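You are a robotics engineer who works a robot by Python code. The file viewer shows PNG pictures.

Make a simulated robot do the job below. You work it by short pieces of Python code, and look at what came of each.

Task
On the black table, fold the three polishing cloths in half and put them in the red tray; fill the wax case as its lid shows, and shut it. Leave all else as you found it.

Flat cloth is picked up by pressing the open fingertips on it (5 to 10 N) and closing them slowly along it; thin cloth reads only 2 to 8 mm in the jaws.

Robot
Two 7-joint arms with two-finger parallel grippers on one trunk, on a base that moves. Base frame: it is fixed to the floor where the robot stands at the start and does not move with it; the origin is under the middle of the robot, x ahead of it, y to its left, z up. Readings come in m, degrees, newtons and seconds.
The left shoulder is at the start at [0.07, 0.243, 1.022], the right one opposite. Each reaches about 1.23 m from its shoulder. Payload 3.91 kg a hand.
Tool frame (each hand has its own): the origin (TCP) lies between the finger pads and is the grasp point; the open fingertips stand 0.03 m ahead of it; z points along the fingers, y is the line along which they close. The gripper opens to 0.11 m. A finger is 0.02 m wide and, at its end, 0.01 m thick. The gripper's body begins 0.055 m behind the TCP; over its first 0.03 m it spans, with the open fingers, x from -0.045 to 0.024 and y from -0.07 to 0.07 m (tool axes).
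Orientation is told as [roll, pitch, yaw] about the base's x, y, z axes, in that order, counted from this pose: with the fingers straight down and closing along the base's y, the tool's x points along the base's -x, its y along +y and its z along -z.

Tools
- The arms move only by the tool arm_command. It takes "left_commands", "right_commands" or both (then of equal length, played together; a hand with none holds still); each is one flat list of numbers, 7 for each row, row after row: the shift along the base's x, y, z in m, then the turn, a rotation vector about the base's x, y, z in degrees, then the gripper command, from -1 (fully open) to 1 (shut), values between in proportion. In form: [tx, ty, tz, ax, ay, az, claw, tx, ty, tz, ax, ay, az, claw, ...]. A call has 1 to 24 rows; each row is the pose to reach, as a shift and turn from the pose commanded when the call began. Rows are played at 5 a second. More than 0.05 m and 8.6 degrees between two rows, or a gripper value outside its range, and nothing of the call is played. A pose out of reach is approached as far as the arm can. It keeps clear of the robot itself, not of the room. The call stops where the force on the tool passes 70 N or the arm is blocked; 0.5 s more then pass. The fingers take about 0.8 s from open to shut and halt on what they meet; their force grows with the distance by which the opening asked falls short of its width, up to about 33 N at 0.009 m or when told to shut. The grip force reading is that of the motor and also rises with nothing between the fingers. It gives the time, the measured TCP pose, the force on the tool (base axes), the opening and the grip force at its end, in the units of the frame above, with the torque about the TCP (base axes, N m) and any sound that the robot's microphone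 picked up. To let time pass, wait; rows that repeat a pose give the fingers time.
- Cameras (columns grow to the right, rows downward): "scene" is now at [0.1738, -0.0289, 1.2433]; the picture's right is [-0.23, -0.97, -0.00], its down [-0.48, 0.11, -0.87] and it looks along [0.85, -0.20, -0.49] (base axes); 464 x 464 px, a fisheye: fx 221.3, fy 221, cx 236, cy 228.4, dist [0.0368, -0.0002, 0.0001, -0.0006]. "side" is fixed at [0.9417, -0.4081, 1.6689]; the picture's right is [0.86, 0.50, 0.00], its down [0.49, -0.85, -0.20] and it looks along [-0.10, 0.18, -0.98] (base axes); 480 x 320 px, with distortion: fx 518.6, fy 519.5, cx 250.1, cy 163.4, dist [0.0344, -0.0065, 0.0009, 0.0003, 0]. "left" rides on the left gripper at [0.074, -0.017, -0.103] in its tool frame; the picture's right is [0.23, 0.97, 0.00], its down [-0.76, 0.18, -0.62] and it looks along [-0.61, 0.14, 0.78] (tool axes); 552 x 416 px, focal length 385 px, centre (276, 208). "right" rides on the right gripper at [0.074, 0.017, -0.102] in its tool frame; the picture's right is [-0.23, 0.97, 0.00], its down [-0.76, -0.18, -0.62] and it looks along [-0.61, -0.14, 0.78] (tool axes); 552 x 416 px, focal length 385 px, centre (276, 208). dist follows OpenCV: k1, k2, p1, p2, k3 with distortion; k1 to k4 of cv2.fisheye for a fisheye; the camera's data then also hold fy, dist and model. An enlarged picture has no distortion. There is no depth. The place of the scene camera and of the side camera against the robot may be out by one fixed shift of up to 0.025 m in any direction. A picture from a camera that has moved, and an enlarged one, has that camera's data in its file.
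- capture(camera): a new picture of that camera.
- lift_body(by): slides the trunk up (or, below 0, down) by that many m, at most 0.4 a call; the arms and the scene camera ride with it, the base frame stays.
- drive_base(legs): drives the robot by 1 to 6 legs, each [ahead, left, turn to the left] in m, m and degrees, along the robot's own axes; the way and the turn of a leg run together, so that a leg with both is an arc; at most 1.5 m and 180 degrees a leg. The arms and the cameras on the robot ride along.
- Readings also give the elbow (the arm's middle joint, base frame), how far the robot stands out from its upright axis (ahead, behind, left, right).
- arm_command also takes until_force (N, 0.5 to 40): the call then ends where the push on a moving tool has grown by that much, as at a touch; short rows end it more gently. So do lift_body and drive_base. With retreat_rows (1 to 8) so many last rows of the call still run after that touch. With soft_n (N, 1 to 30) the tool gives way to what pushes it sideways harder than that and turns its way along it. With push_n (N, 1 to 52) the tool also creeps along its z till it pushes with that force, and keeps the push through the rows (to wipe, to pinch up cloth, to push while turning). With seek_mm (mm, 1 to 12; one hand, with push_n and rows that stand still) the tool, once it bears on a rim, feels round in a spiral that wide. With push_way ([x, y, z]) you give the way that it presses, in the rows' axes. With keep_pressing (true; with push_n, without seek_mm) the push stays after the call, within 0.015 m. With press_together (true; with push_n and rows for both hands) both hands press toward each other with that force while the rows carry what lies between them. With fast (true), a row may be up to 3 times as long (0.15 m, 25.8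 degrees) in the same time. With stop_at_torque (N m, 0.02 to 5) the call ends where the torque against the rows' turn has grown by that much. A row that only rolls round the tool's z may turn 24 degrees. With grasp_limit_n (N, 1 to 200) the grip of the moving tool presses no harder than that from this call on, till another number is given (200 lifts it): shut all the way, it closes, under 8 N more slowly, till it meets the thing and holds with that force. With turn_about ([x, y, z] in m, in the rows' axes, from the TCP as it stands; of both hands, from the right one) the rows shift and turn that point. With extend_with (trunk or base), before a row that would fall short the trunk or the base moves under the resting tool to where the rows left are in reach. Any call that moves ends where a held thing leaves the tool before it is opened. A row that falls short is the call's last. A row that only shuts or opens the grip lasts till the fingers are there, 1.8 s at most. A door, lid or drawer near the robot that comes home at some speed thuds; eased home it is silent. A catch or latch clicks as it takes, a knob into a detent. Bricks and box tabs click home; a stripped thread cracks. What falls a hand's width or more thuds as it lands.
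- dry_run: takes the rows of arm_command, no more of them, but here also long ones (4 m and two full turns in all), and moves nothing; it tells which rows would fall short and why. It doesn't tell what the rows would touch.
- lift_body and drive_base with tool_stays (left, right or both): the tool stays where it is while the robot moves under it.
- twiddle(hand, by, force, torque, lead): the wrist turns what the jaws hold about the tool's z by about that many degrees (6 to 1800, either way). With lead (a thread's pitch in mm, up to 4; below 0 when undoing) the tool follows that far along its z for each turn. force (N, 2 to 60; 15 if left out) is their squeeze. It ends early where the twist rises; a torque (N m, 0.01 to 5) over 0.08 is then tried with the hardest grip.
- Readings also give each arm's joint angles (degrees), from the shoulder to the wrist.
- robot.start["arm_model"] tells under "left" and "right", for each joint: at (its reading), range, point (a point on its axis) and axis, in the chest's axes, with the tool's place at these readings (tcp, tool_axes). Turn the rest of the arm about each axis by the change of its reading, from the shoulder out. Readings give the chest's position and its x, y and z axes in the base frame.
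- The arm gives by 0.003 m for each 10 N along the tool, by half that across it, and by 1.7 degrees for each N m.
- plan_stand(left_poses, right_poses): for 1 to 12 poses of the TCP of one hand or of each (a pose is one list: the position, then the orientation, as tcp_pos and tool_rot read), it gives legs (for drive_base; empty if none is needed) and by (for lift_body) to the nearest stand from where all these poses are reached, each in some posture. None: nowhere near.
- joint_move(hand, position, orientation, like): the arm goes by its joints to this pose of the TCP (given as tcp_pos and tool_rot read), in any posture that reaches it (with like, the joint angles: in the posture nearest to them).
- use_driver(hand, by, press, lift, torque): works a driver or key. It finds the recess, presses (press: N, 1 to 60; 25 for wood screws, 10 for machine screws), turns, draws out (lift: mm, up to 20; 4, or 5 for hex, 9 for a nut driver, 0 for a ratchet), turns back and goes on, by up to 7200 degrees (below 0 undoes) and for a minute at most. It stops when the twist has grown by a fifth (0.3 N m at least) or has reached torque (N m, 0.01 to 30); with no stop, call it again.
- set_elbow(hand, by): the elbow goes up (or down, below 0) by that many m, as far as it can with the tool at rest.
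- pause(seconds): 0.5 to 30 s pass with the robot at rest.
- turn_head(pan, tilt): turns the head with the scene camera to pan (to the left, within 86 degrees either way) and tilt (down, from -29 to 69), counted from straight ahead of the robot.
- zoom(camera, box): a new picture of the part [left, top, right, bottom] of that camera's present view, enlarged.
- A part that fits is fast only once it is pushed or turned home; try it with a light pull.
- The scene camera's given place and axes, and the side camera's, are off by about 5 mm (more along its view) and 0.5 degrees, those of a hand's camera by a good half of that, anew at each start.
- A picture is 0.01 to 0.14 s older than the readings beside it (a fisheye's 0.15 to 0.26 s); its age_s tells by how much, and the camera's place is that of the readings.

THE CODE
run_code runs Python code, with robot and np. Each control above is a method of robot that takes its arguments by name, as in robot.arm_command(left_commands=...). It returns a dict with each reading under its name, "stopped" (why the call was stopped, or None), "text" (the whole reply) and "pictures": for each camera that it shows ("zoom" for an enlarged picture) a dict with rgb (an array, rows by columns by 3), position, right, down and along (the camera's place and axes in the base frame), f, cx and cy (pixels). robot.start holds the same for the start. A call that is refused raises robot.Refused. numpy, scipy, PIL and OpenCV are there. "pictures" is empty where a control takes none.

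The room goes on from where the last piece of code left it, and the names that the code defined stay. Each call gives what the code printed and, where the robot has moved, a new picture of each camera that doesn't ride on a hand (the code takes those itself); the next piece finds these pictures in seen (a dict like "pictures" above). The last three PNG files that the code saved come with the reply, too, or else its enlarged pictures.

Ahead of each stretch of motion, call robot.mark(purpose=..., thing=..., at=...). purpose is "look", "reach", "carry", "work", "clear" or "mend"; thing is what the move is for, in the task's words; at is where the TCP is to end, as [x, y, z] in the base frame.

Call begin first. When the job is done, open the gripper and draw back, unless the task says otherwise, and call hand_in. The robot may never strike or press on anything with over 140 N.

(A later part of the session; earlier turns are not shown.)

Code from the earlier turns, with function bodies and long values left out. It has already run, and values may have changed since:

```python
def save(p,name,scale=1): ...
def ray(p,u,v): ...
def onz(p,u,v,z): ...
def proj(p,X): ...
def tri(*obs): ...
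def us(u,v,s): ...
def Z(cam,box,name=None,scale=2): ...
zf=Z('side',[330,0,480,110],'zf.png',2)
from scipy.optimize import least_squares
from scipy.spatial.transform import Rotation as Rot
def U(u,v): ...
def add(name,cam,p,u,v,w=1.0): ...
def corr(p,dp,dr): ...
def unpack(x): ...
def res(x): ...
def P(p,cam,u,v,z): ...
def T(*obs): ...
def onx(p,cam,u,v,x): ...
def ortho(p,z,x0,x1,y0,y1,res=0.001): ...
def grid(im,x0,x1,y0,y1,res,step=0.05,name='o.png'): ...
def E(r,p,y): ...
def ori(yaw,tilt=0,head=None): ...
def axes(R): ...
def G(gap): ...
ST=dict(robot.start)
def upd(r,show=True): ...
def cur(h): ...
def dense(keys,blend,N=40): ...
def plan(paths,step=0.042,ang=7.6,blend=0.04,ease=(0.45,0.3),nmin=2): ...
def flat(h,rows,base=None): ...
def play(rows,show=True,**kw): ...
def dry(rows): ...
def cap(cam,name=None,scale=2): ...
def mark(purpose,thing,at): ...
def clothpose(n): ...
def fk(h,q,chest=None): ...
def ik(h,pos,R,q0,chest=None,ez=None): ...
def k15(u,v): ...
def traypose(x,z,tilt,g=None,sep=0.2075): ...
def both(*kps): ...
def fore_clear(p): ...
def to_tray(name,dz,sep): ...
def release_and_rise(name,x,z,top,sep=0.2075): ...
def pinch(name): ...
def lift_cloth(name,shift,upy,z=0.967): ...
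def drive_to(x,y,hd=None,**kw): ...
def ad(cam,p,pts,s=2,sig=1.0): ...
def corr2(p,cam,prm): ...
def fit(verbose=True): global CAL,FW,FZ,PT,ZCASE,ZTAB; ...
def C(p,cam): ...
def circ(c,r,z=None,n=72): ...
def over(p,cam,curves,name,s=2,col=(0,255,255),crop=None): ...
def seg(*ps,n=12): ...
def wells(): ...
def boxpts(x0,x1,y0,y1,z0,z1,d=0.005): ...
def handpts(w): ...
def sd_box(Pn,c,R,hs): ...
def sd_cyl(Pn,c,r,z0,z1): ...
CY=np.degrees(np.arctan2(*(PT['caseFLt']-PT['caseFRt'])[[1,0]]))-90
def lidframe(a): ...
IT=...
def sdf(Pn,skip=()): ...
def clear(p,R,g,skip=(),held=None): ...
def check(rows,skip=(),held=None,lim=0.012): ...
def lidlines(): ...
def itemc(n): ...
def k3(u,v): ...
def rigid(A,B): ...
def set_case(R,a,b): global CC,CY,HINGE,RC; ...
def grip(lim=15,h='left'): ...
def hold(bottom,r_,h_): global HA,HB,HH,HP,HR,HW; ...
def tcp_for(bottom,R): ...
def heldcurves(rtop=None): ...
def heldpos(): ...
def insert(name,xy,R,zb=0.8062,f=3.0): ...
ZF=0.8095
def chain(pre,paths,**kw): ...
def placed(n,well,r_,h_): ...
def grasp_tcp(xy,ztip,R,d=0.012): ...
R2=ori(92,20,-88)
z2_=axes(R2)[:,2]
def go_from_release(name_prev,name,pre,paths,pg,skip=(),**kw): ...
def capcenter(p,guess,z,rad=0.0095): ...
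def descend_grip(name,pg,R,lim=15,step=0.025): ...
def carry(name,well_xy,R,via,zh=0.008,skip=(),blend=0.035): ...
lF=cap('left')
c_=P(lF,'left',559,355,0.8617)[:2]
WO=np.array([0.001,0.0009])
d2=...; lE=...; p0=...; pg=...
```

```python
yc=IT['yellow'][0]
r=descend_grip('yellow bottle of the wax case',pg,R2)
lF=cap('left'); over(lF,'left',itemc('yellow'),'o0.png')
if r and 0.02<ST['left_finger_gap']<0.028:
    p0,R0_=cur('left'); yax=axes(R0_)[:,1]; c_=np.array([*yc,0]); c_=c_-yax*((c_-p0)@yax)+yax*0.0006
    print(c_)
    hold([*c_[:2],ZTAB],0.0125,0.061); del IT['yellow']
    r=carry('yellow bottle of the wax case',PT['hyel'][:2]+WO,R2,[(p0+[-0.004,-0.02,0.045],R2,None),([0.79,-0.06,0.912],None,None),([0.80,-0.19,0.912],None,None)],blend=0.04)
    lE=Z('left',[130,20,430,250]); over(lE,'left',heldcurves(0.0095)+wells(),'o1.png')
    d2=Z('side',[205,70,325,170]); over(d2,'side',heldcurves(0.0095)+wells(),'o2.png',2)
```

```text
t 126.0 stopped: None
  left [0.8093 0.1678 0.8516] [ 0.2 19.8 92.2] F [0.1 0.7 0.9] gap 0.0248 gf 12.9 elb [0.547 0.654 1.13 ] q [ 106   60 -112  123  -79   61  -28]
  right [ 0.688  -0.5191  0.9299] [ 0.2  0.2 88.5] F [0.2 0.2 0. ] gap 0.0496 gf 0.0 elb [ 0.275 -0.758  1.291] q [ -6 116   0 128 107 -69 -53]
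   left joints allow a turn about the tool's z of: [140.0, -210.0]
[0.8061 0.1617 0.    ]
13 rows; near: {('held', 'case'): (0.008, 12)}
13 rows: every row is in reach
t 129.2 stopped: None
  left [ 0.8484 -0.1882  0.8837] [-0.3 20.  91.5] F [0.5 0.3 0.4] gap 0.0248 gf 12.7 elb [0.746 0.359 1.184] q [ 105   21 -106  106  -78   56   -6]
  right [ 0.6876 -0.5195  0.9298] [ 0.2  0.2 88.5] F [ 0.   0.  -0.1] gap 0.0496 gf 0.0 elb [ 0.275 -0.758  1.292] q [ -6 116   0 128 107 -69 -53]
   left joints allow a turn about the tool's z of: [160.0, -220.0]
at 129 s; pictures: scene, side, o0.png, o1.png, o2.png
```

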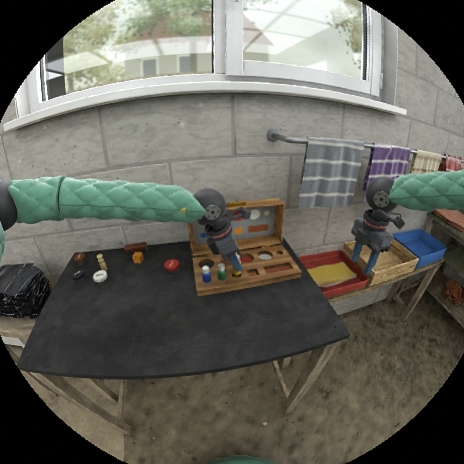

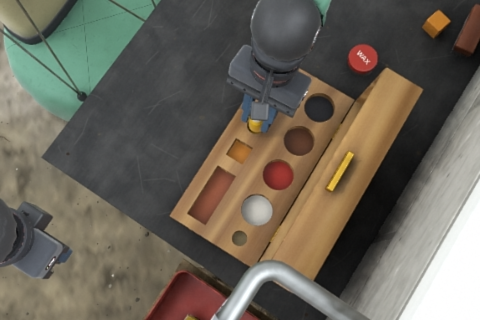

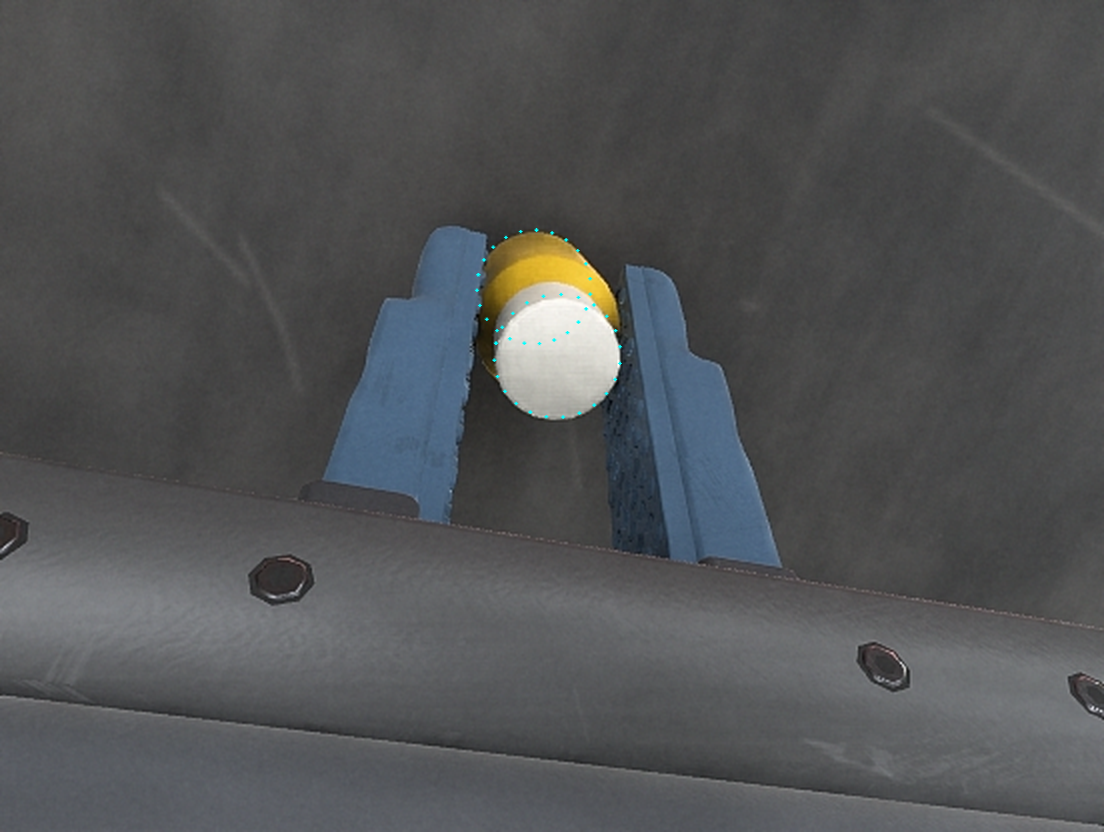

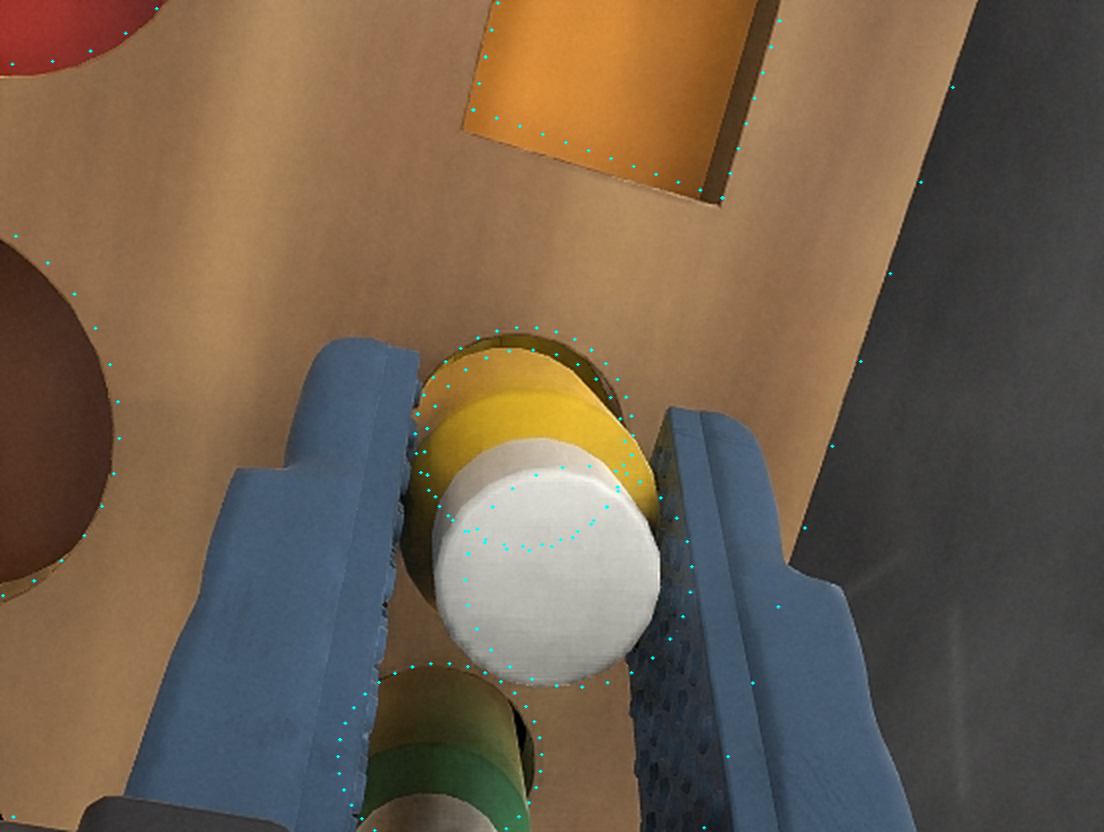

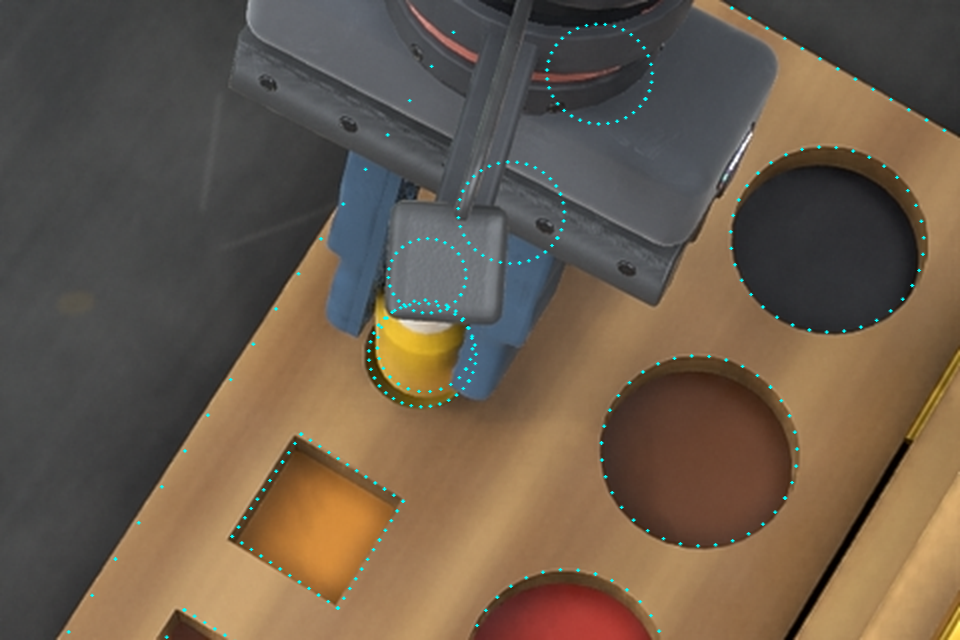

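```python
hp=heldpos(); c_=P(lE,'left',547,577,hp[2]+0.061); print(hp,c_)
hold([c_[0],c_[1],hp[2]],0.0125,0.061)
r=insert('yellow bottle of the wax case',PT['hyel'][:2]+WO,R2,zb=0.808)
cu=[P(zf,'side',u,v,0.8305) for u,v in((675,58),(746,125),(672,188),(604,116))]; cu=np.array(cu); cc=cu.mean(0)
e=(cu[1]-cu[0]+cu[2]-cu[3])/2; e2=(cu[0]-cu[3]+cu[1]-cu[2])/2
cyaw=(np.degrees(np.arctan2(e[1],e[0]))+np.degrees(np.arctan2(e2[1],e2[0]))-90)/2; print(cu,cc,np.linalg.norm(e),np.linalg.norm(e2),cyaw)
def boxc(c,yaw,hx,hy,z):
    R=Rot.from_euler('z',yaw,degrees=True).as_matrix(); k=[np.array([c[0],c[1],z])+R@[sx*hx,sy*hy,0] for sx,sy in((1,1),(1,-1),(-1,-1),(-1,1),(1,1))]; return seg(*k,n=8)
if heldpos()[2]<0.812:
    placed('yellow','hyel',.0125,.061)
    p0,R0_=cur('left'); g=G(0.040); IT['cube'][0]=cc[:2]
    R3=ori(cyaw+90,10,cyaw-90); z3_=axes(R3)[:,2]
    pg=grasp_tcp(cc[:2],0.8195,R3,0.006)
    r=go_from_release('yellow bottle of the wax case','orange block of the wax case',[(p0,R2,g)],[(p0+[0,0.003,0.065],R2,g),([0.885,0.0,0.93],ori(85,16,-95),G(0.048)),([1.015,0.125,0.91],R3,None),(pg-0.035*z3_,R3,None)],pg,blend=0.05)
    lE=cap('left'); over(lE,'left',[boxc(cc,cyaw,.015,.015,0.8305),boxc(cc,cyaw,.015,.015,ZTAB)],'o1.png')
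    d2=Z('side',[165,40,375,290]); over(d2,'side',wells(),'o2.png',2)
```

```text
[ 0.8456 -0.1944  0.8329] [ 0.8477 -0.1938  0.8939]
t 131.0 stopped: stopped in row 5 (left hand): the force on the tool changed by as much as was asked; the commanded pose now lies on the row's line, as far along as the tool got
  left [ 0.8478 -0.1881  0.8606] [ 0.  19.9 92.1] F [ 0.   0.6 -0.2] gap 0.0248 gf 13.0 elb [0.749 0.357 1.171] q [ 104   20 -107  106  -80   55   -5]
  right [ 0.6881 -0.5194  0.9297] [ 0.2  0.2 88.5] F [-0.1  0.1  0.2] gap 0.0496 gf 0.0 elb [ 0.275 -0.758  1.293] q [ -6 116   0 128 107 -69 -53]
   left joints allow a turn about the tool's z of: [160.0, -220.0] | stopped in row 5 (left hand): the force on the tool changed by as much as was asked; the commanded pose now lies on the row's line, as far along as the tool got
held bottom [ 0.8469 -0.1936  0.8098]
[[1.0189 0.1474 0.8305]
 [1.047  0.1383 0.8305]
 [1.0367 0.1087 0.8305]
 [1.0086 0.1194 0.8305]] [1.0278 0.1285 0.8305] 0.029792952186716924 0.030586434901766494 -19.543528803287902
14 rows; near: {('fing', 'yellow'): (0.0046, 1), ('fing', 'case'): (0.0054, 0)}
14 rows: every row is in reach
opened 0.0398
t 134.8 stopped: None
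  left [1.032  0.1383 0.8814] [ 0.3 10.  70.4] F [0.6 0.5 0.5] gap 0.0478 gf 0.0 elb [0.68  0.517 1.144] q [ 102   39 -107   88  -71   77  -63]
  right [ 0.6881 -0.5191  0.9298] [ 0.2  0.2 88.5] F [-0.1  0.1  0.2] gap 0.0496 gf 0.0 elb [ 0.273 -0.758  1.291] q [ -6 116   0 128 107 -69 -53]
   left joints allow a turn about the tool's z of: [110.0, -250.0]
at 135 s; pictures: scene, side, o1.png, o2.png
```

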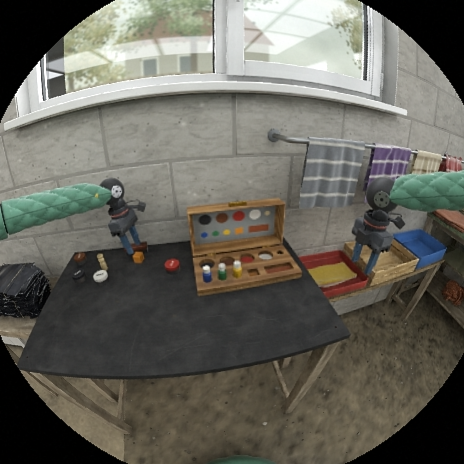

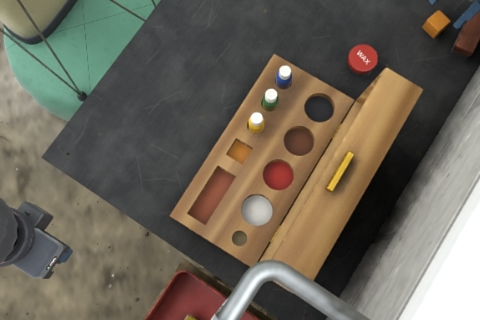

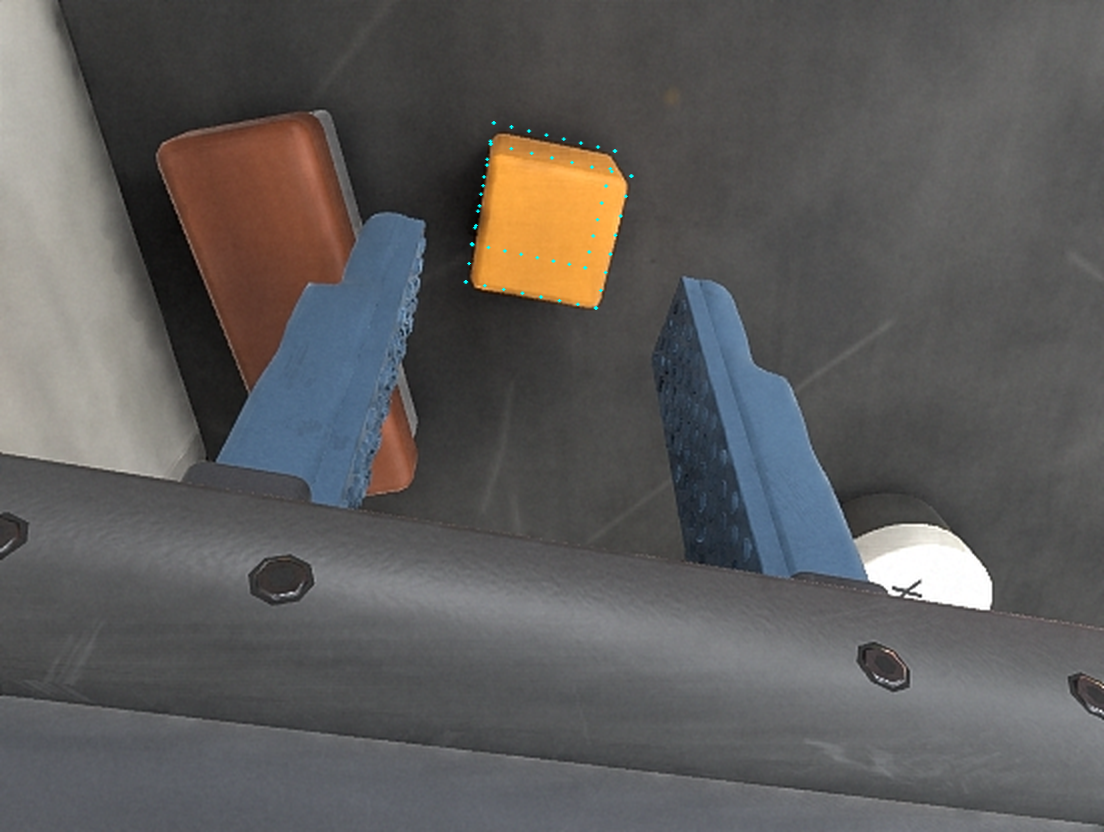

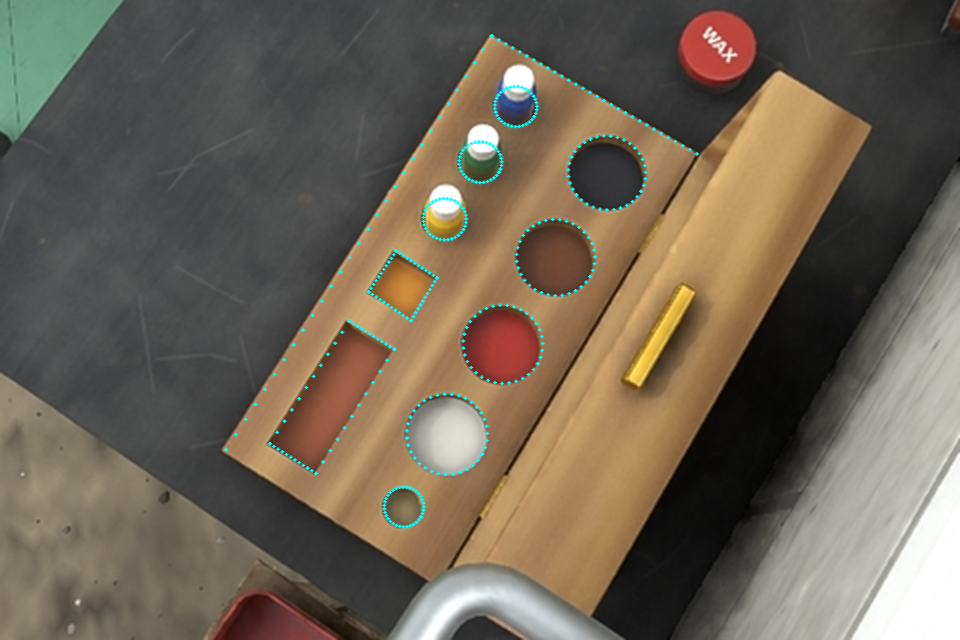

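```python
lCube=lE
k=np.array([P(lE,'left',u,v,0.830) for u,v in((491,151),(629,180),(599,309),(469,286))]); cc=k.mean(0); print(k,cc)
pg=grasp_tcp(cc[:2],0.8195,R3,0.006)
r=descend_grip('orange block of the wax case',pg,R3,lim=11,step=0.02)
def center_on_jaws(xy,z):
    p0,R0_=cur('left'); yax=axes(R0_)[:,1]; c_=np.array([*xy,z]); return (c_-yax*((c_-p0)@yax)+yax*0.0003)[:2]
if r and 0.025<ST['left_finger_gap']<0.032:
    c_=center_on_jaws(cc[:2],0.822); print(c_)
    hold([*c_,ZTAB],0.0205,0.029); del IT['cube']; p0=cur('left')[0]
    SQ=np.mean([PT['sq'+x] for x in('FL','FR','BL','BR')],0); print(SQ)
    R4=ori(CY+90,10,CY-90)
    def heldbox(hx,hy,h_):
        p,R=cur('left'); A=axes(R); c0=p+A@HB; yw_=np.degrees(np.arctan2(A[1,1],A[0,1]))
        return [boxc(c0,yw_,hx,hy,c0[2]),boxc(c0,yw_,hx,hy,c0[2]+h_)]
    r=carry('orange block of the wax case',SQ[:2]+WO,R4,[(p0+[-0.01,-0.01,0.05],R3,None),([0.885,-0.04,0.932],ori(82,10,-98),None),([0.852,-0.243,0.932],R4,None)],blend=0.035)
    lE=Z('left',[130,20,430,250]); over(lE,'left',heldbox(.0143,.0143,.029)+wells(),'o1.png')
    d2=Z('side',[185,100,305,200]); over(d2,'side',heldbox(.0143,.0143,.029)+wells(),'o2.png',2)
```

```text
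[[1.037  0.1109 0.83  ]
 [1.0091 0.1203 0.83  ]
 [1.0179 0.1483 0.83  ]
 [1.0464 0.1389 0.83  ]] [1.0276 0.1296 0.83  ]
t 137.8 stopped: None
  left [1.0285 0.133  0.8484] [-0.2  9.9 70.3] F [-0.1  0.9  1.8] gap 0.0296 gf 9.7 elb [0.683 0.516 1.128] q [ 100   39 -107   89  -73   74  -62]
  right [ 0.6881 -0.5192  0.9297] [ 0.2  0.2 88.5] F [-0.2  0.   0.3] gap 0.0496 gf 0.0 elb [ 0.274 -0.758  1.291] q [ -6 116   0 128 107 -69 -53]
   left joints allow a turn about the tool's z of: [110.0, -250.0]
[1.0271 0.1298]
[ 0.844  -0.2473  0.8246]
14 rows; near: {('held', 'case'): (0.008, 13)}
14 rows: every row is in reach
t 141.6 stopped: None
  left [ 0.8453 -0.2427  0.8802] [-0.1  9.8 88.7] F [0.3 0.1 0.4] gap 0.0294 gf 9.0 elb [0.759 0.273 1.199] q [ 106   12 -107   99  -75   64   -7]
  right [ 0.688  -0.5193  0.9297] [ 0.2  0.2 88.5] F [ 0.  -0.2  0.1] gap 0.0496 gf 0.0 elb [ 0.275 -0.757  1.293] q [ -6 116   0 128 107 -69 -53]
   left joints allow a turn about the tool's z of: [160.0, -220.0]
at 142 s; pictures: scene, side, o1.png, o2.png
```

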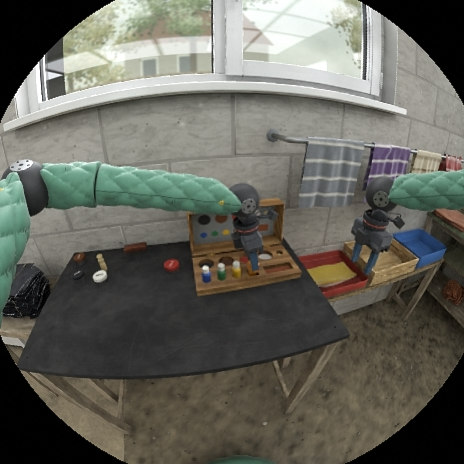

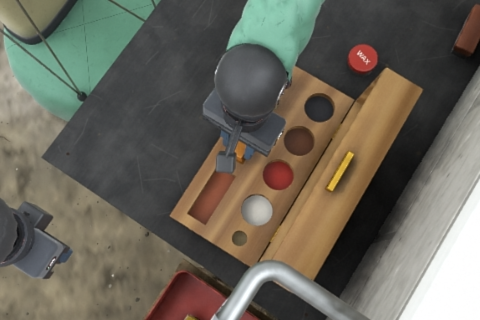

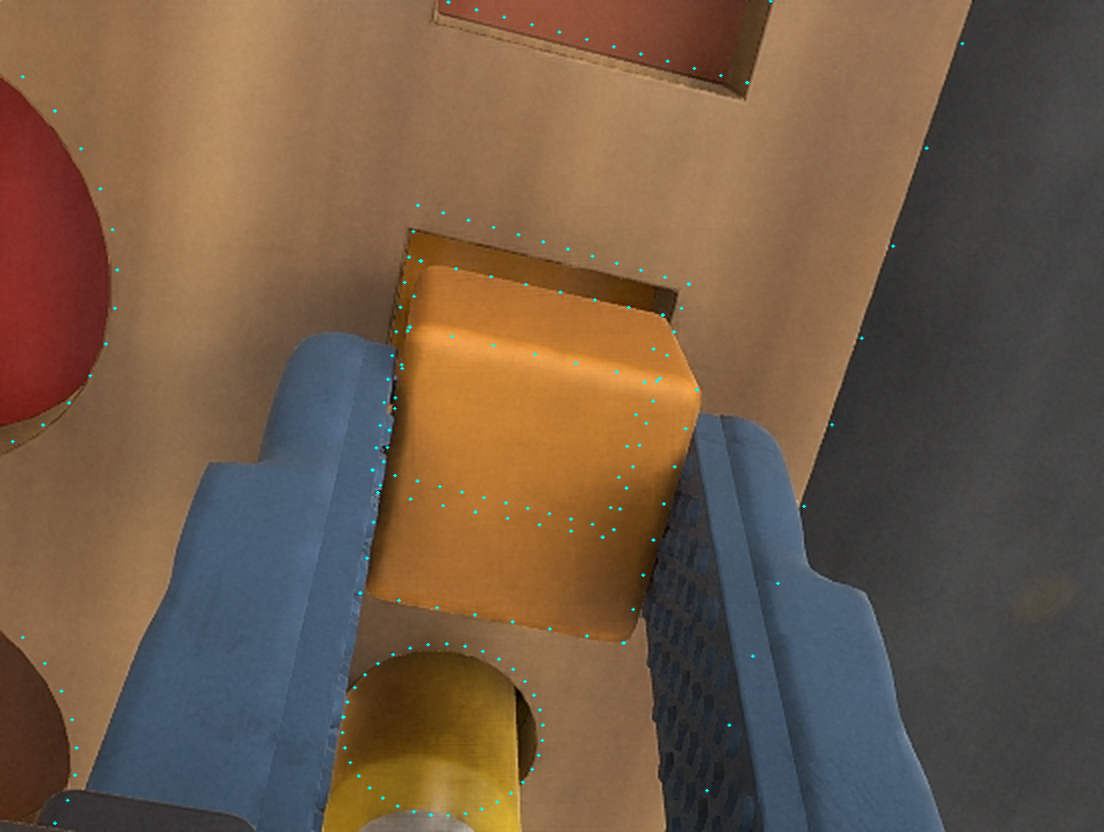

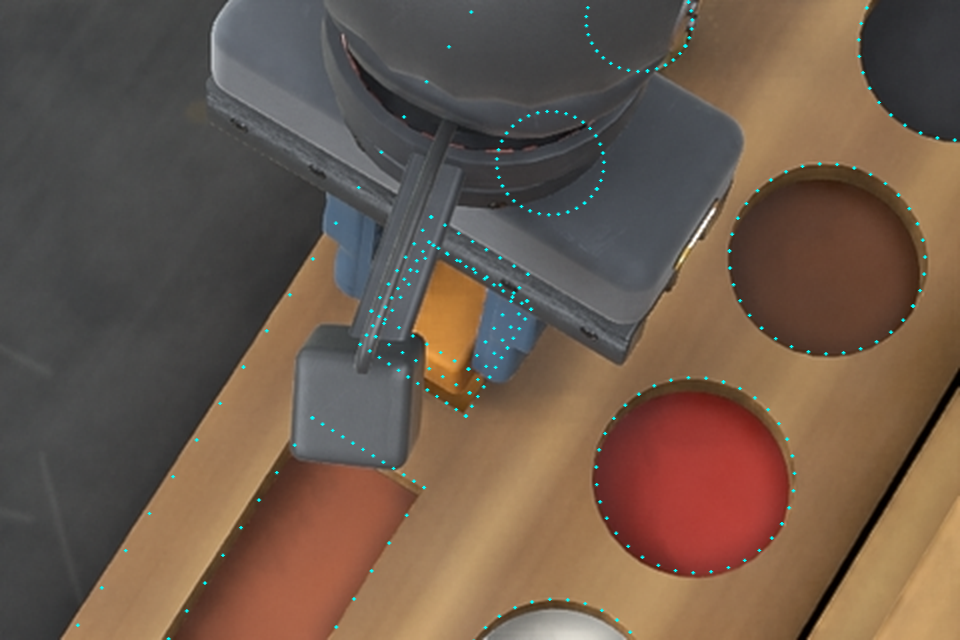

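```python
r=insert('orange block of the wax case',SQ[:2]+[0.0009,0.0018],R4,zb=0.808)
if heldpos()[2]<0.812:
    IT['cube']=[SQ[:2].copy(),.0145,ZF,ZF+.029]
    p0,R0_=cur('left'); g=G(0.044)
    R5=ori(CY,10); z5_=axes(R5)[:,2]
    pg=grasp_tcp(IT['white'][0],0.8198,R5,0.005)
    r=go_from_release('orange block of the wax case','white wax tin',[(p0,R4,g)],[(p0+[0,0.002,0.068],R4,g),([0.87,0.0,0.925],ori(42,6,-40),G(0.06)),([0.925,0.24,0.905],R5,G(0.068)),(pg-0.035*z5_,R5,None)],pg,blend=0.035)
    lE=cap('left'); over(lE,'left',itemc('white')+itemc('dauber')+itemc('black'),'o1.png')
    d2=Z('side',[165,40,375,290]); over(d2,'side',wells(),'o2.png',2)
```

```text
t 143.5 stopped: stopped in row 5 (left hand): the force on the tool changed by as much as was asked; the commanded pose now lies on the row's line, as far along as the tool got
  left [ 0.8464 -0.2406  0.8574] [ 0.  10.2 88.7] F [0.4 0.1 0.1] gap 0.0294 gf 8.9 elb [0.762 0.274 1.185] q [ 105   12 -108   99  -77   63   -6]
  right [ 0.688  -0.5193  0.9297] [ 0.2  0.2 88.5] F [-0.3 -0.1  0.2] gap 0.0496 gf 0.1 elb [ 0.275 -0.757  1.293] q [ -6 116   0 128 107 -69 -53]
   left joints allow a turn about the tool's z of: [160.0, -220.0] | stopped in row 5 (left hand): the force on the tool changed by as much as was asked; the commanded pose now lies on the row's line, as far along as the tool got
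held bottom [ 0.8459 -0.2443  0.8099]
18 rows; near: {('fing', 'case'): (0.0026, 0), ('fing', 'cube'): (0.0053, 0)}
18 rows: every row is in reach
opened 0.0444
t 148.5 stopped: None
  left [0.9267 0.2539 0.8828] [ -0.1 -10.1  -1.2] F [ 0.1 -0.6  0.1] gap 0.0684 gf 0.1 elb [0.567 0.635 1.152] q [ 108   56 -112  111  -91   74 -125]
  right [ 0.688  -0.519   0.9299] [ 0.2  0.2 88.5] F [ 0.1 -0.3  0. ] gap 0.0496 gf 0.0 elb [ 0.274 -0.758  1.29 ] q [ -6 116   0 128 107 -69 -53]
   left joints allow a turn about the tool's z of: [40.0, -290.0]
at 149 s; pictures: scene, side, o1.png, o2.png
```

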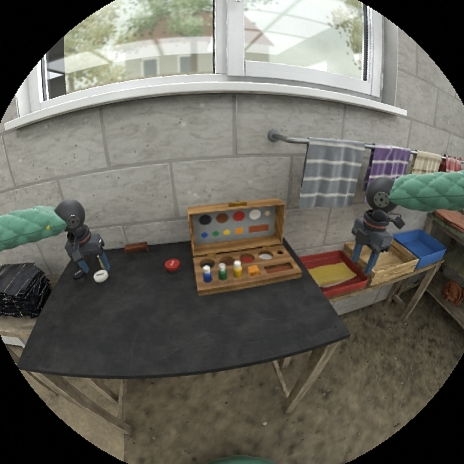

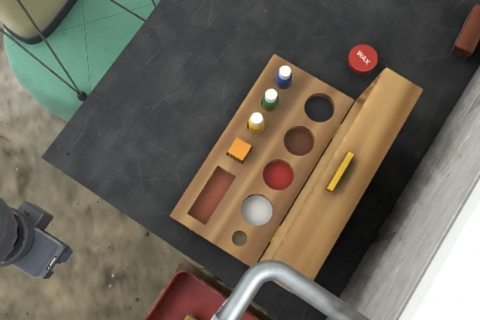

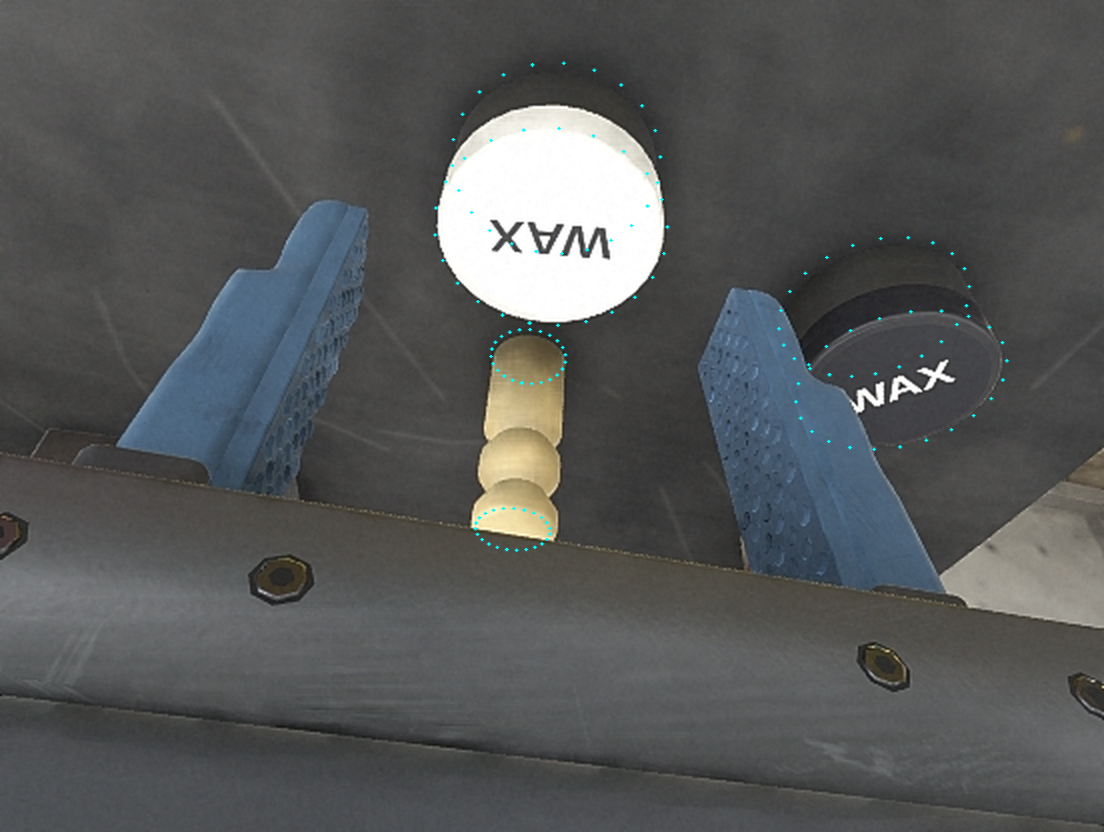

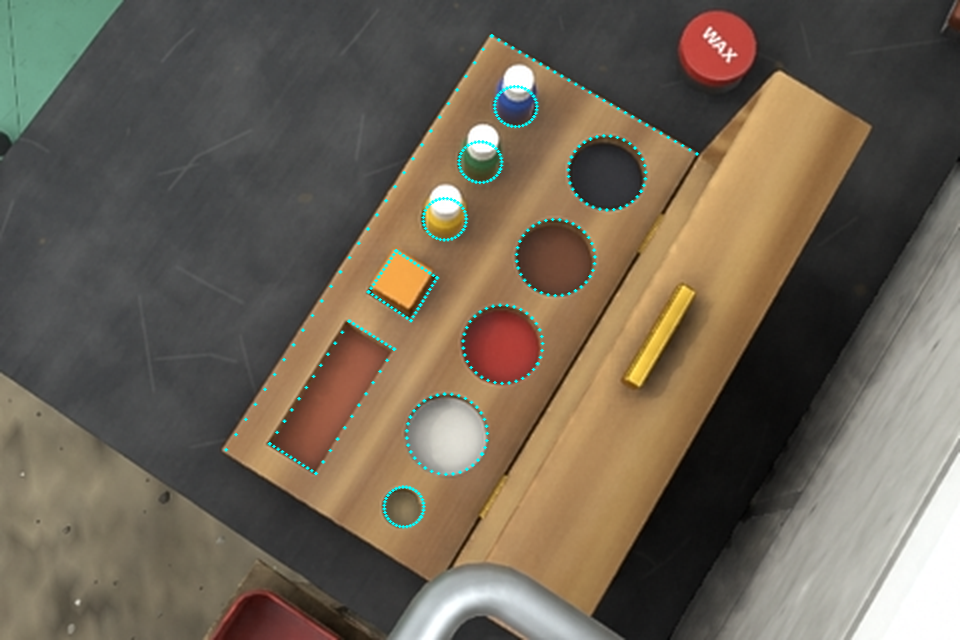

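```python
def fitcircle(p,pts,z,cam='left'):
    W=np.array([P(p,cam,u,v,z)[:2] for u,v in pts]); A=np.c_[2*W,np.ones(len(W))]; s=np.linalg.lstsq(A,(W**2).sum(1),rcond=None)[0]
    return s[:2],np.sqrt(s[2]+s[:2]@s[:2])
wc,wr=fitcircle(lE,[(437,220),(665,230),(560,322),(555,129),(470,288),(640,287)],0.8296); print(wc,wr)
lW=lE
def take_tin(n,well,xy,via,R=None,Rp=None):
    R=R or R5; Rp=Rp or R5; nm=n+' wax tin'
    pg=grasp_tcp(xy,0.8198,R,0.005)
    r=descend_grip(nm,pg,R,lim=15,step=0.02)
    if not(r and 0.045<ST['left_finger_gap']<0.054): print('GRIP?'); return None
    c_=center_on_jaws(xy,0.824); print(c_)
    hold([*c_,ZTAB],0.0250,0.029); del IT[n]; p0=cur('left')[0]
    w=PT[well][:2]+WO
    r=carry(nm,w,Rp,[(p0+[-0.006,-0.012,0.045],R,None)]+via,blend=0.035)
    lE=Z('left',[110,10,450,260]); over(lE,'left',heldcurves()+wells(),'o1.png')
    return lE
WO=np.array([0.0008,0.0008])
lE=take_tin('white','hwhite',wc,[([0.915,0.0,0.903],None,None)])
```

```text
[0.9359 0.2545] 0.02487611252328706
t 151.5 stopped: None
  left [0.9317 0.2542 0.8477] [ 0.1 -9.8 -1.3] F [-0.6 -1.   0.4] gap 0.0484 gf 16.4 elb [0.576 0.631 1.141] q [ 106   55 -113  110  -93   72 -125]
  right [ 0.688  -0.5192  0.9298] [ 0.2  0.2 88.5] F [ 0.1 -0.3  0.1] gap 0.0496 gf 0.0 elb [ 0.274  -0.7589  1.291 ] q [ -6 116   0 128 107 -69 -53]
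   left joints allow a turn about the tool's z of: [40.0, -290.0]
[0.9359 0.2544]
17 rows; near: {('held', 'case'): (0.008, 16)}
17 rows: every row is in reach
t 155.3 stopped: None
  left [ 0.9136 -0.3174  0.8793] [  0.  -10.3  -1.3] F [ 0.  -0.4 -0.6] gap 0.0482 gf 16.0 elb [0.766 0.168 1.174] q [ 103    0 -104   84  -86   76  -97]
  right [ 0.688  -0.5188  0.93  ] [ 0.2  0.2 88.5] F [-0.1  0.   0.2] gap 0.0496 gf 0.2 elb [ 0.275 -0.757  1.294] q [ -6 116   1 129 107 -69 -53]
   left joints allow a turn about the tool's z of: [70.0, -270.0]
at 155 s; pictures: scene, side, o1.png
```

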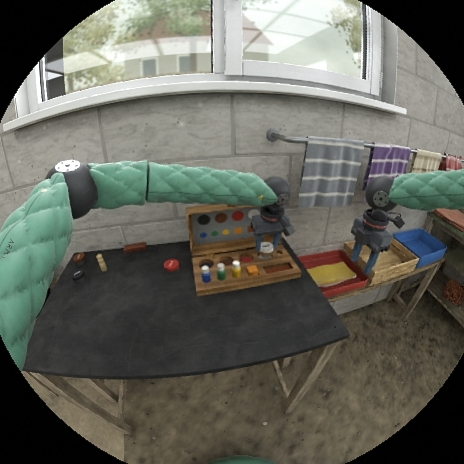

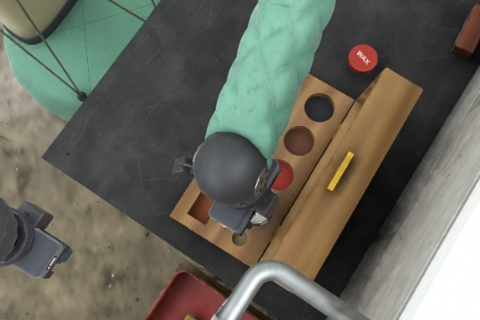

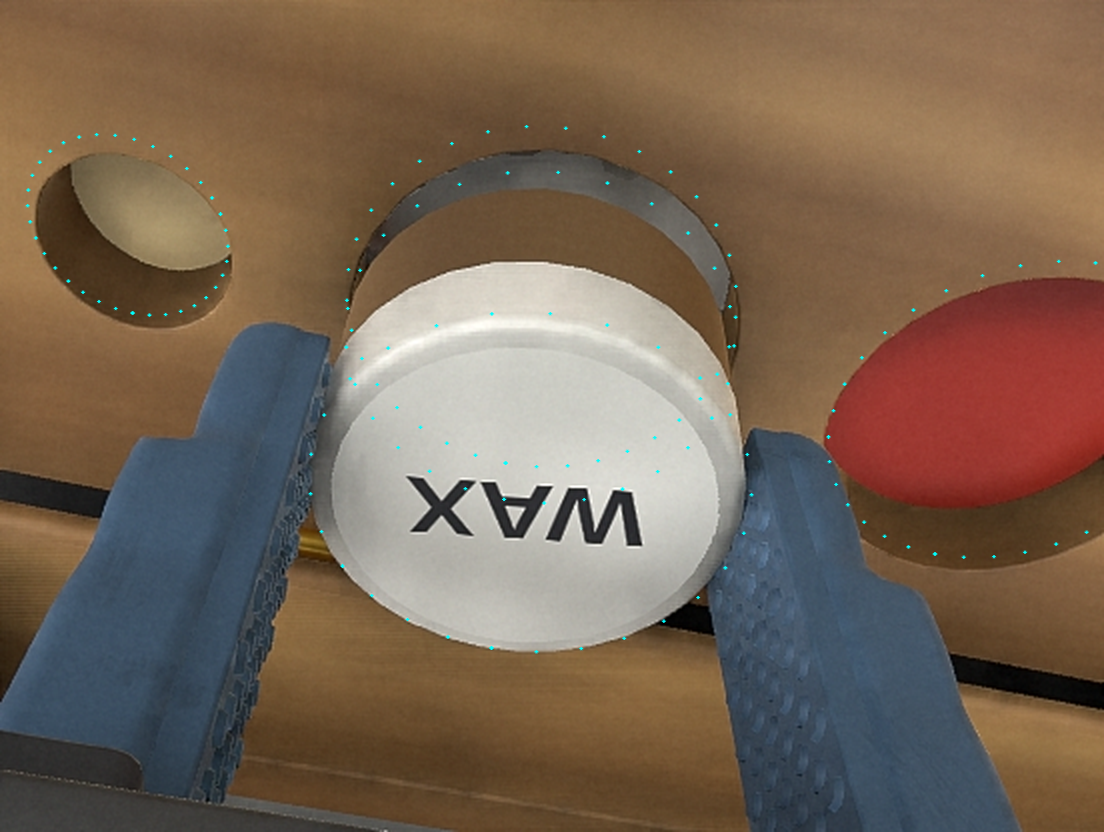

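```python
hp=heldpos(); print('model foot',hp)
def fitfixed(p,pts,z,rad,c0,cam='left'):
    W=np.array([P(p,cam,u,v,z)[:2] for u,v in pts]); s=least_squares(lambda c:np.linalg.norm(W-c,axis=1)-rad,c0[:2]); return s.x,np.abs(s.fun).max()
rimw=[(349,300),(362,258),(400,205),(460,166),(540,150),(620,165),(690,208),(730,268),(741,320)]
foot=[(356,300),(385,245),(450,203),(535,189),(620,204),(685,250),(718,305)]
for e in (0,0.0014):
    print(e,'well',fitcircle(lE,rimw,ZCASE+e),'foot',fitcircle(lE,foot,hp[2]+e),'lid',fitcircle(lE,[(313,490),(535,652),(748,500),(400,615),(680,608)],hp[2]+e+0.0285))
    print('  daub',fitcircle(lE,[(35,215),(105,153),(232,265),(160,327),(60,280),(190,190)],ZCASE+e),'red',fitcircle(lE,[(825,440),(900,335),(1060,279),(970,569),(870,535)],ZCASE+e))
print(PT['hwhite'],PT['hdaub'],PT['hred'])
```

```text
model foot [ 0.9183 -0.3172  0.8325]
0 well (array([ 0.9209, -0.3163]), np.float64(0.026355328498670356)) foot (array([ 0.9196, -0.3172]), np.float64(0.024431937125888377)) lid (array([ 0.919 , -0.3171]), np.float64(0.024776881882470497))
  daub (array([ 0.9193, -0.3707]), np.float64(0.012264601979924796)) red (array([ 0.922, -0.248]), np.float64(0.025645556399483748))
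0.0014 well (array([ 0.9199, -0.3164]), np.float64(0.02610435948208633)) foot (array([ 0.9186, -0.3174]), np.float64(0.024210399132398523)) lid (array([ 0.9178, -0.3173]), np.float64(0.024424797263202718))
  daub (array([ 0.9183, -0.3703]), np.float64(0.012162370366946243)) red (array([ 0.9211, -0.2488]), np.float64(0.02541582937392424))
[ 0.9175 -0.3175  0.8246] [ 0.9171 -0.3713  0.8246] [ 0.9197 -0.2487  0.8246]
at 155 s; pictures: none, as the robot has not moved
```

```python
WO=np.array([0.0018,0.001])
r=insert('white wax tin',PT['hwhite'][:2]+WO,R5,zb=0.808)
if heldpos()[2]<0.812:
    placed('white','hwhite',.025,.029)
    p0,R0_=cur('left'); g=G(0.060)
    IT['dauber'][0]=IT['dauber'][0]+[0.0005,0.0]
    pg=grasp_tcp(IT['dauber'][0],0.833,R5,0.016)
    r=go_from_release('white wax tin','wooden dauber of the wax case',[(p0,R5,g)],[(p0+[-0.003,0.002,0.042],R5,g),([0.915,0.0,0.905],None,G(0.05)),([0.975,0.245,0.925],R5,G(0.042)),(pg-0.045*z5_,R5,None)],pg,blend=0.035)
    lE=cap('left'); over(lE,'left',itemc('dauber')+itemc('black')+itemc('brown'),'o1.png')
    d2=Z('side',[165,40,375,290]); over(d2,'side',wells(),'o2.png',2)
```

```text
t 157.1 stopped: stopped in row 5 (left hand): the force on the tool changed by as much as was asked; the commanded pose now lies on the row's line, as far along as the tool got
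  left [ 0.9153 -0.3163  0.8567] [  0.1 -10.2  -1.3] F [-0.1 -0.3 -0.4] gap 0.0482 gf 16.7 elb [0.769 0.167 1.161] q [ 102    0 -105   84  -87   75  -97]
  right [ 0.6881 -0.5194  0.9297] [ 0.2  0.2 88.5] F [ 0.   0.1 -0.2] gap 0.0496 gf 0.1 elb [ 0.275 -0.757  1.294] q [ -6 116   1 129 107 -69 -53]
   left joints allow a turn about the tool's z of: [70.0, -270.0] | stopped in row 5 (left hand): the force on the tool changed by as much as was asked; the commanded pose now lies on the row's line, as far along as the tool got
held bottom [ 0.9199 -0.3161  0.8099]
18 rows; near: {('fing', 'case'): (0.0019, 0), ('fing', 'white'): (0.0038, 0)}
18 rows: every row is in reach
opened 0.0602
t 161.4 stopped: None
  left [0.9918 0.2601 0.9056] [  0.3 -10.   -1.2] F [-0.1 -0.6  0.1] gap 0.0432 gf 0.0 elb [0.596  0.6091 1.161 ] q [ 108   52 -110  102  -88   75 -131]
  right [ 0.6885 -0.5191  0.9296] [ 0.2  0.2 88.5] F [0.2 0.  0.1] gap 0.0496 gf 0.2 elb [ 0.274 -0.759  1.29 ] q [ -6 116   0 128 107 -69 -53]
   left joints allow a turn about the tool's z of: [40.0, -300.0]
at 161 s; pictures: scene, side, o1.png, o2.png
```

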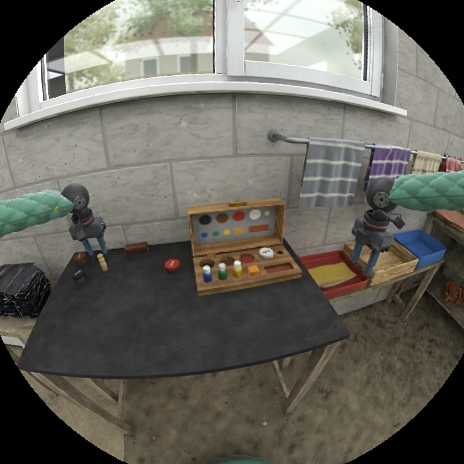

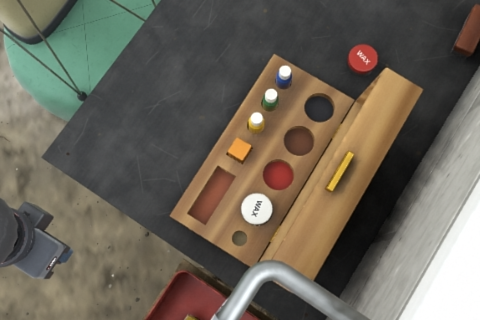

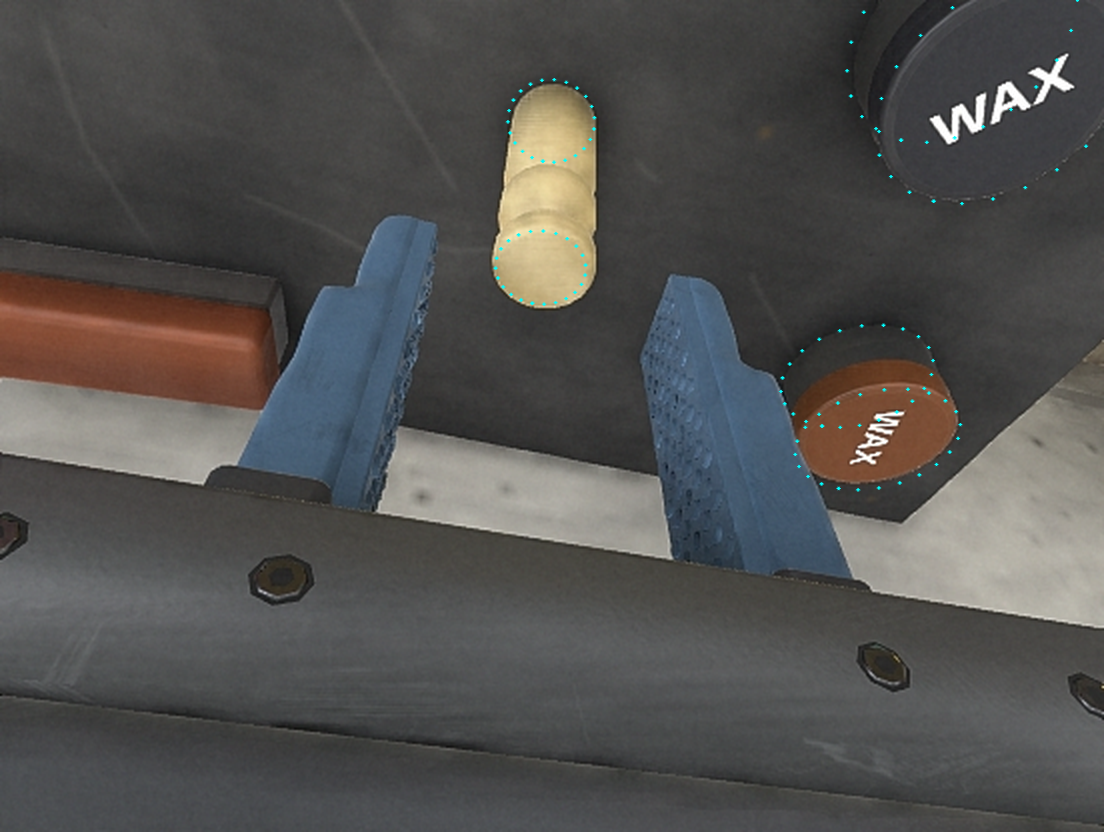

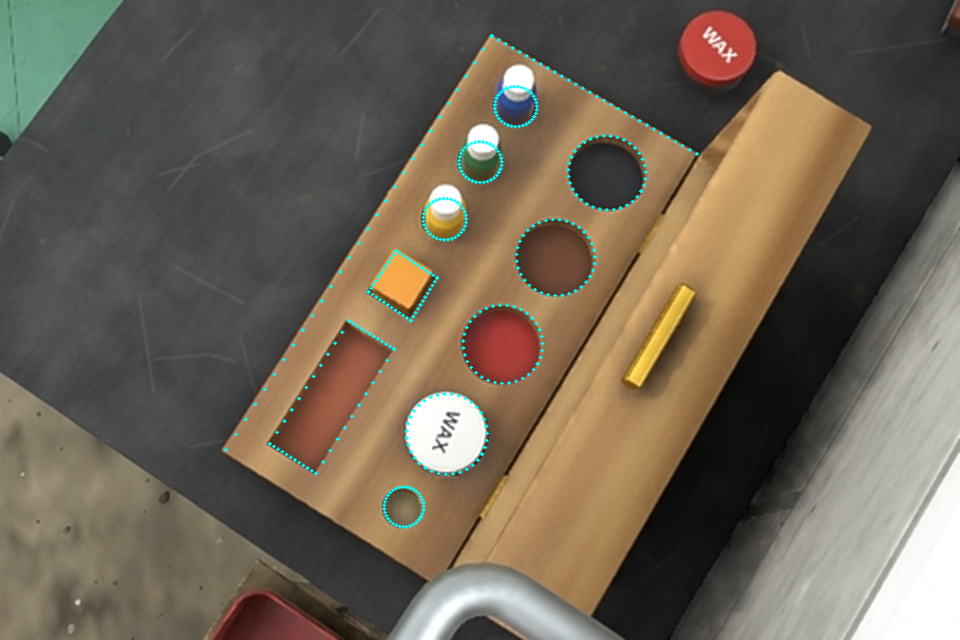

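```python
lDb=lE
dc,_=fitfixed(lE,[(510,118),(525,92),(553,84),(582,94),(596,122)],ZTAB,0.0107,IT['dauber'][0]); print(dc,IT['dauber'][0])
pg=grasp_tcp(dc,0.833,R5,0.016)
r=descend_grip('wooden dauber of the wax case',pg,R5,lim=14,step=0.022)
lF=cap('left'); over(lF,'left',itemc('dauber'),'o0.png')
if r and 0.015<ST['left_finger_gap']<0.026:
    c_=center_on_jaws(dc,0.85); print(c_)
    hold([*c_,ZTAB],0.0107,0.063); del IT['dauber']; p0=cur('left')[0]
    r=carry('wooden dauber of the wax case',PT['hdaub'][:2]+[0.0018,0.0008],R5,[(p0+[-0.01,-0.015,0.04],R5,None),([0.912,0.0,0.915],None,None),([0.912,-0.365,0.922],None,None)],blend=0.03)
    lE=Z('left',[110,10,450,260]); over(lE,'left',heldcurves()+wells(),'o1.png')
```

```text
[1.0015 0.2599] [1.0015 0.2593]
t 164.3 stopped: None
  left [0.9995 0.26   0.8611] [ -0.4 -10.   -1.1] F [-0.5 -0.4  0.6] gap 0.0212 gf 12.4 elb [0.604 0.606 1.14 ] q [ 105   52 -111  101  -90   72 -131]
  right [ 0.6881 -0.5191  0.9298] [ 0.2  0.2 88.5] F [-0.1 -0.1  0. ] gap 0.0496 gf 0.1 elb [ 0.274 -0.759  1.29 ] q [ -6 116   0 128 107 -69 -53]
   left joints allow a turn about the tool's z of: [40.0, -300.0]
[1.0015 0.2602]
19 rows; near: {('held', 'case'): (0.008, 18)}
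19 rows: every row is in reach
t 169.1 stopped: None
  left [ 0.9171 -0.3707  0.8924] [  0.1 -10.   -1.2] F [ 0.1 -0.5  0.1] gap 0.0212 gf 12.2 elb [0.759 0.116 1.17 ] q [ 103   -5 -103   77  -85   77  -98]
  right [ 0.688  -0.5194  0.9298] [ 0.2  0.2 88.5] F [0.1 0.2 0.1] gap 0.0496 gf 0.1 elb [ 0.275 -0.757  1.294] q [ -6 116   1 129 107 -69 -53]
   left joints allow a turn about the tool's z of: [70.0, -280.0]
at 169 s; pictures: scene, side, o0.png, o1.png
```

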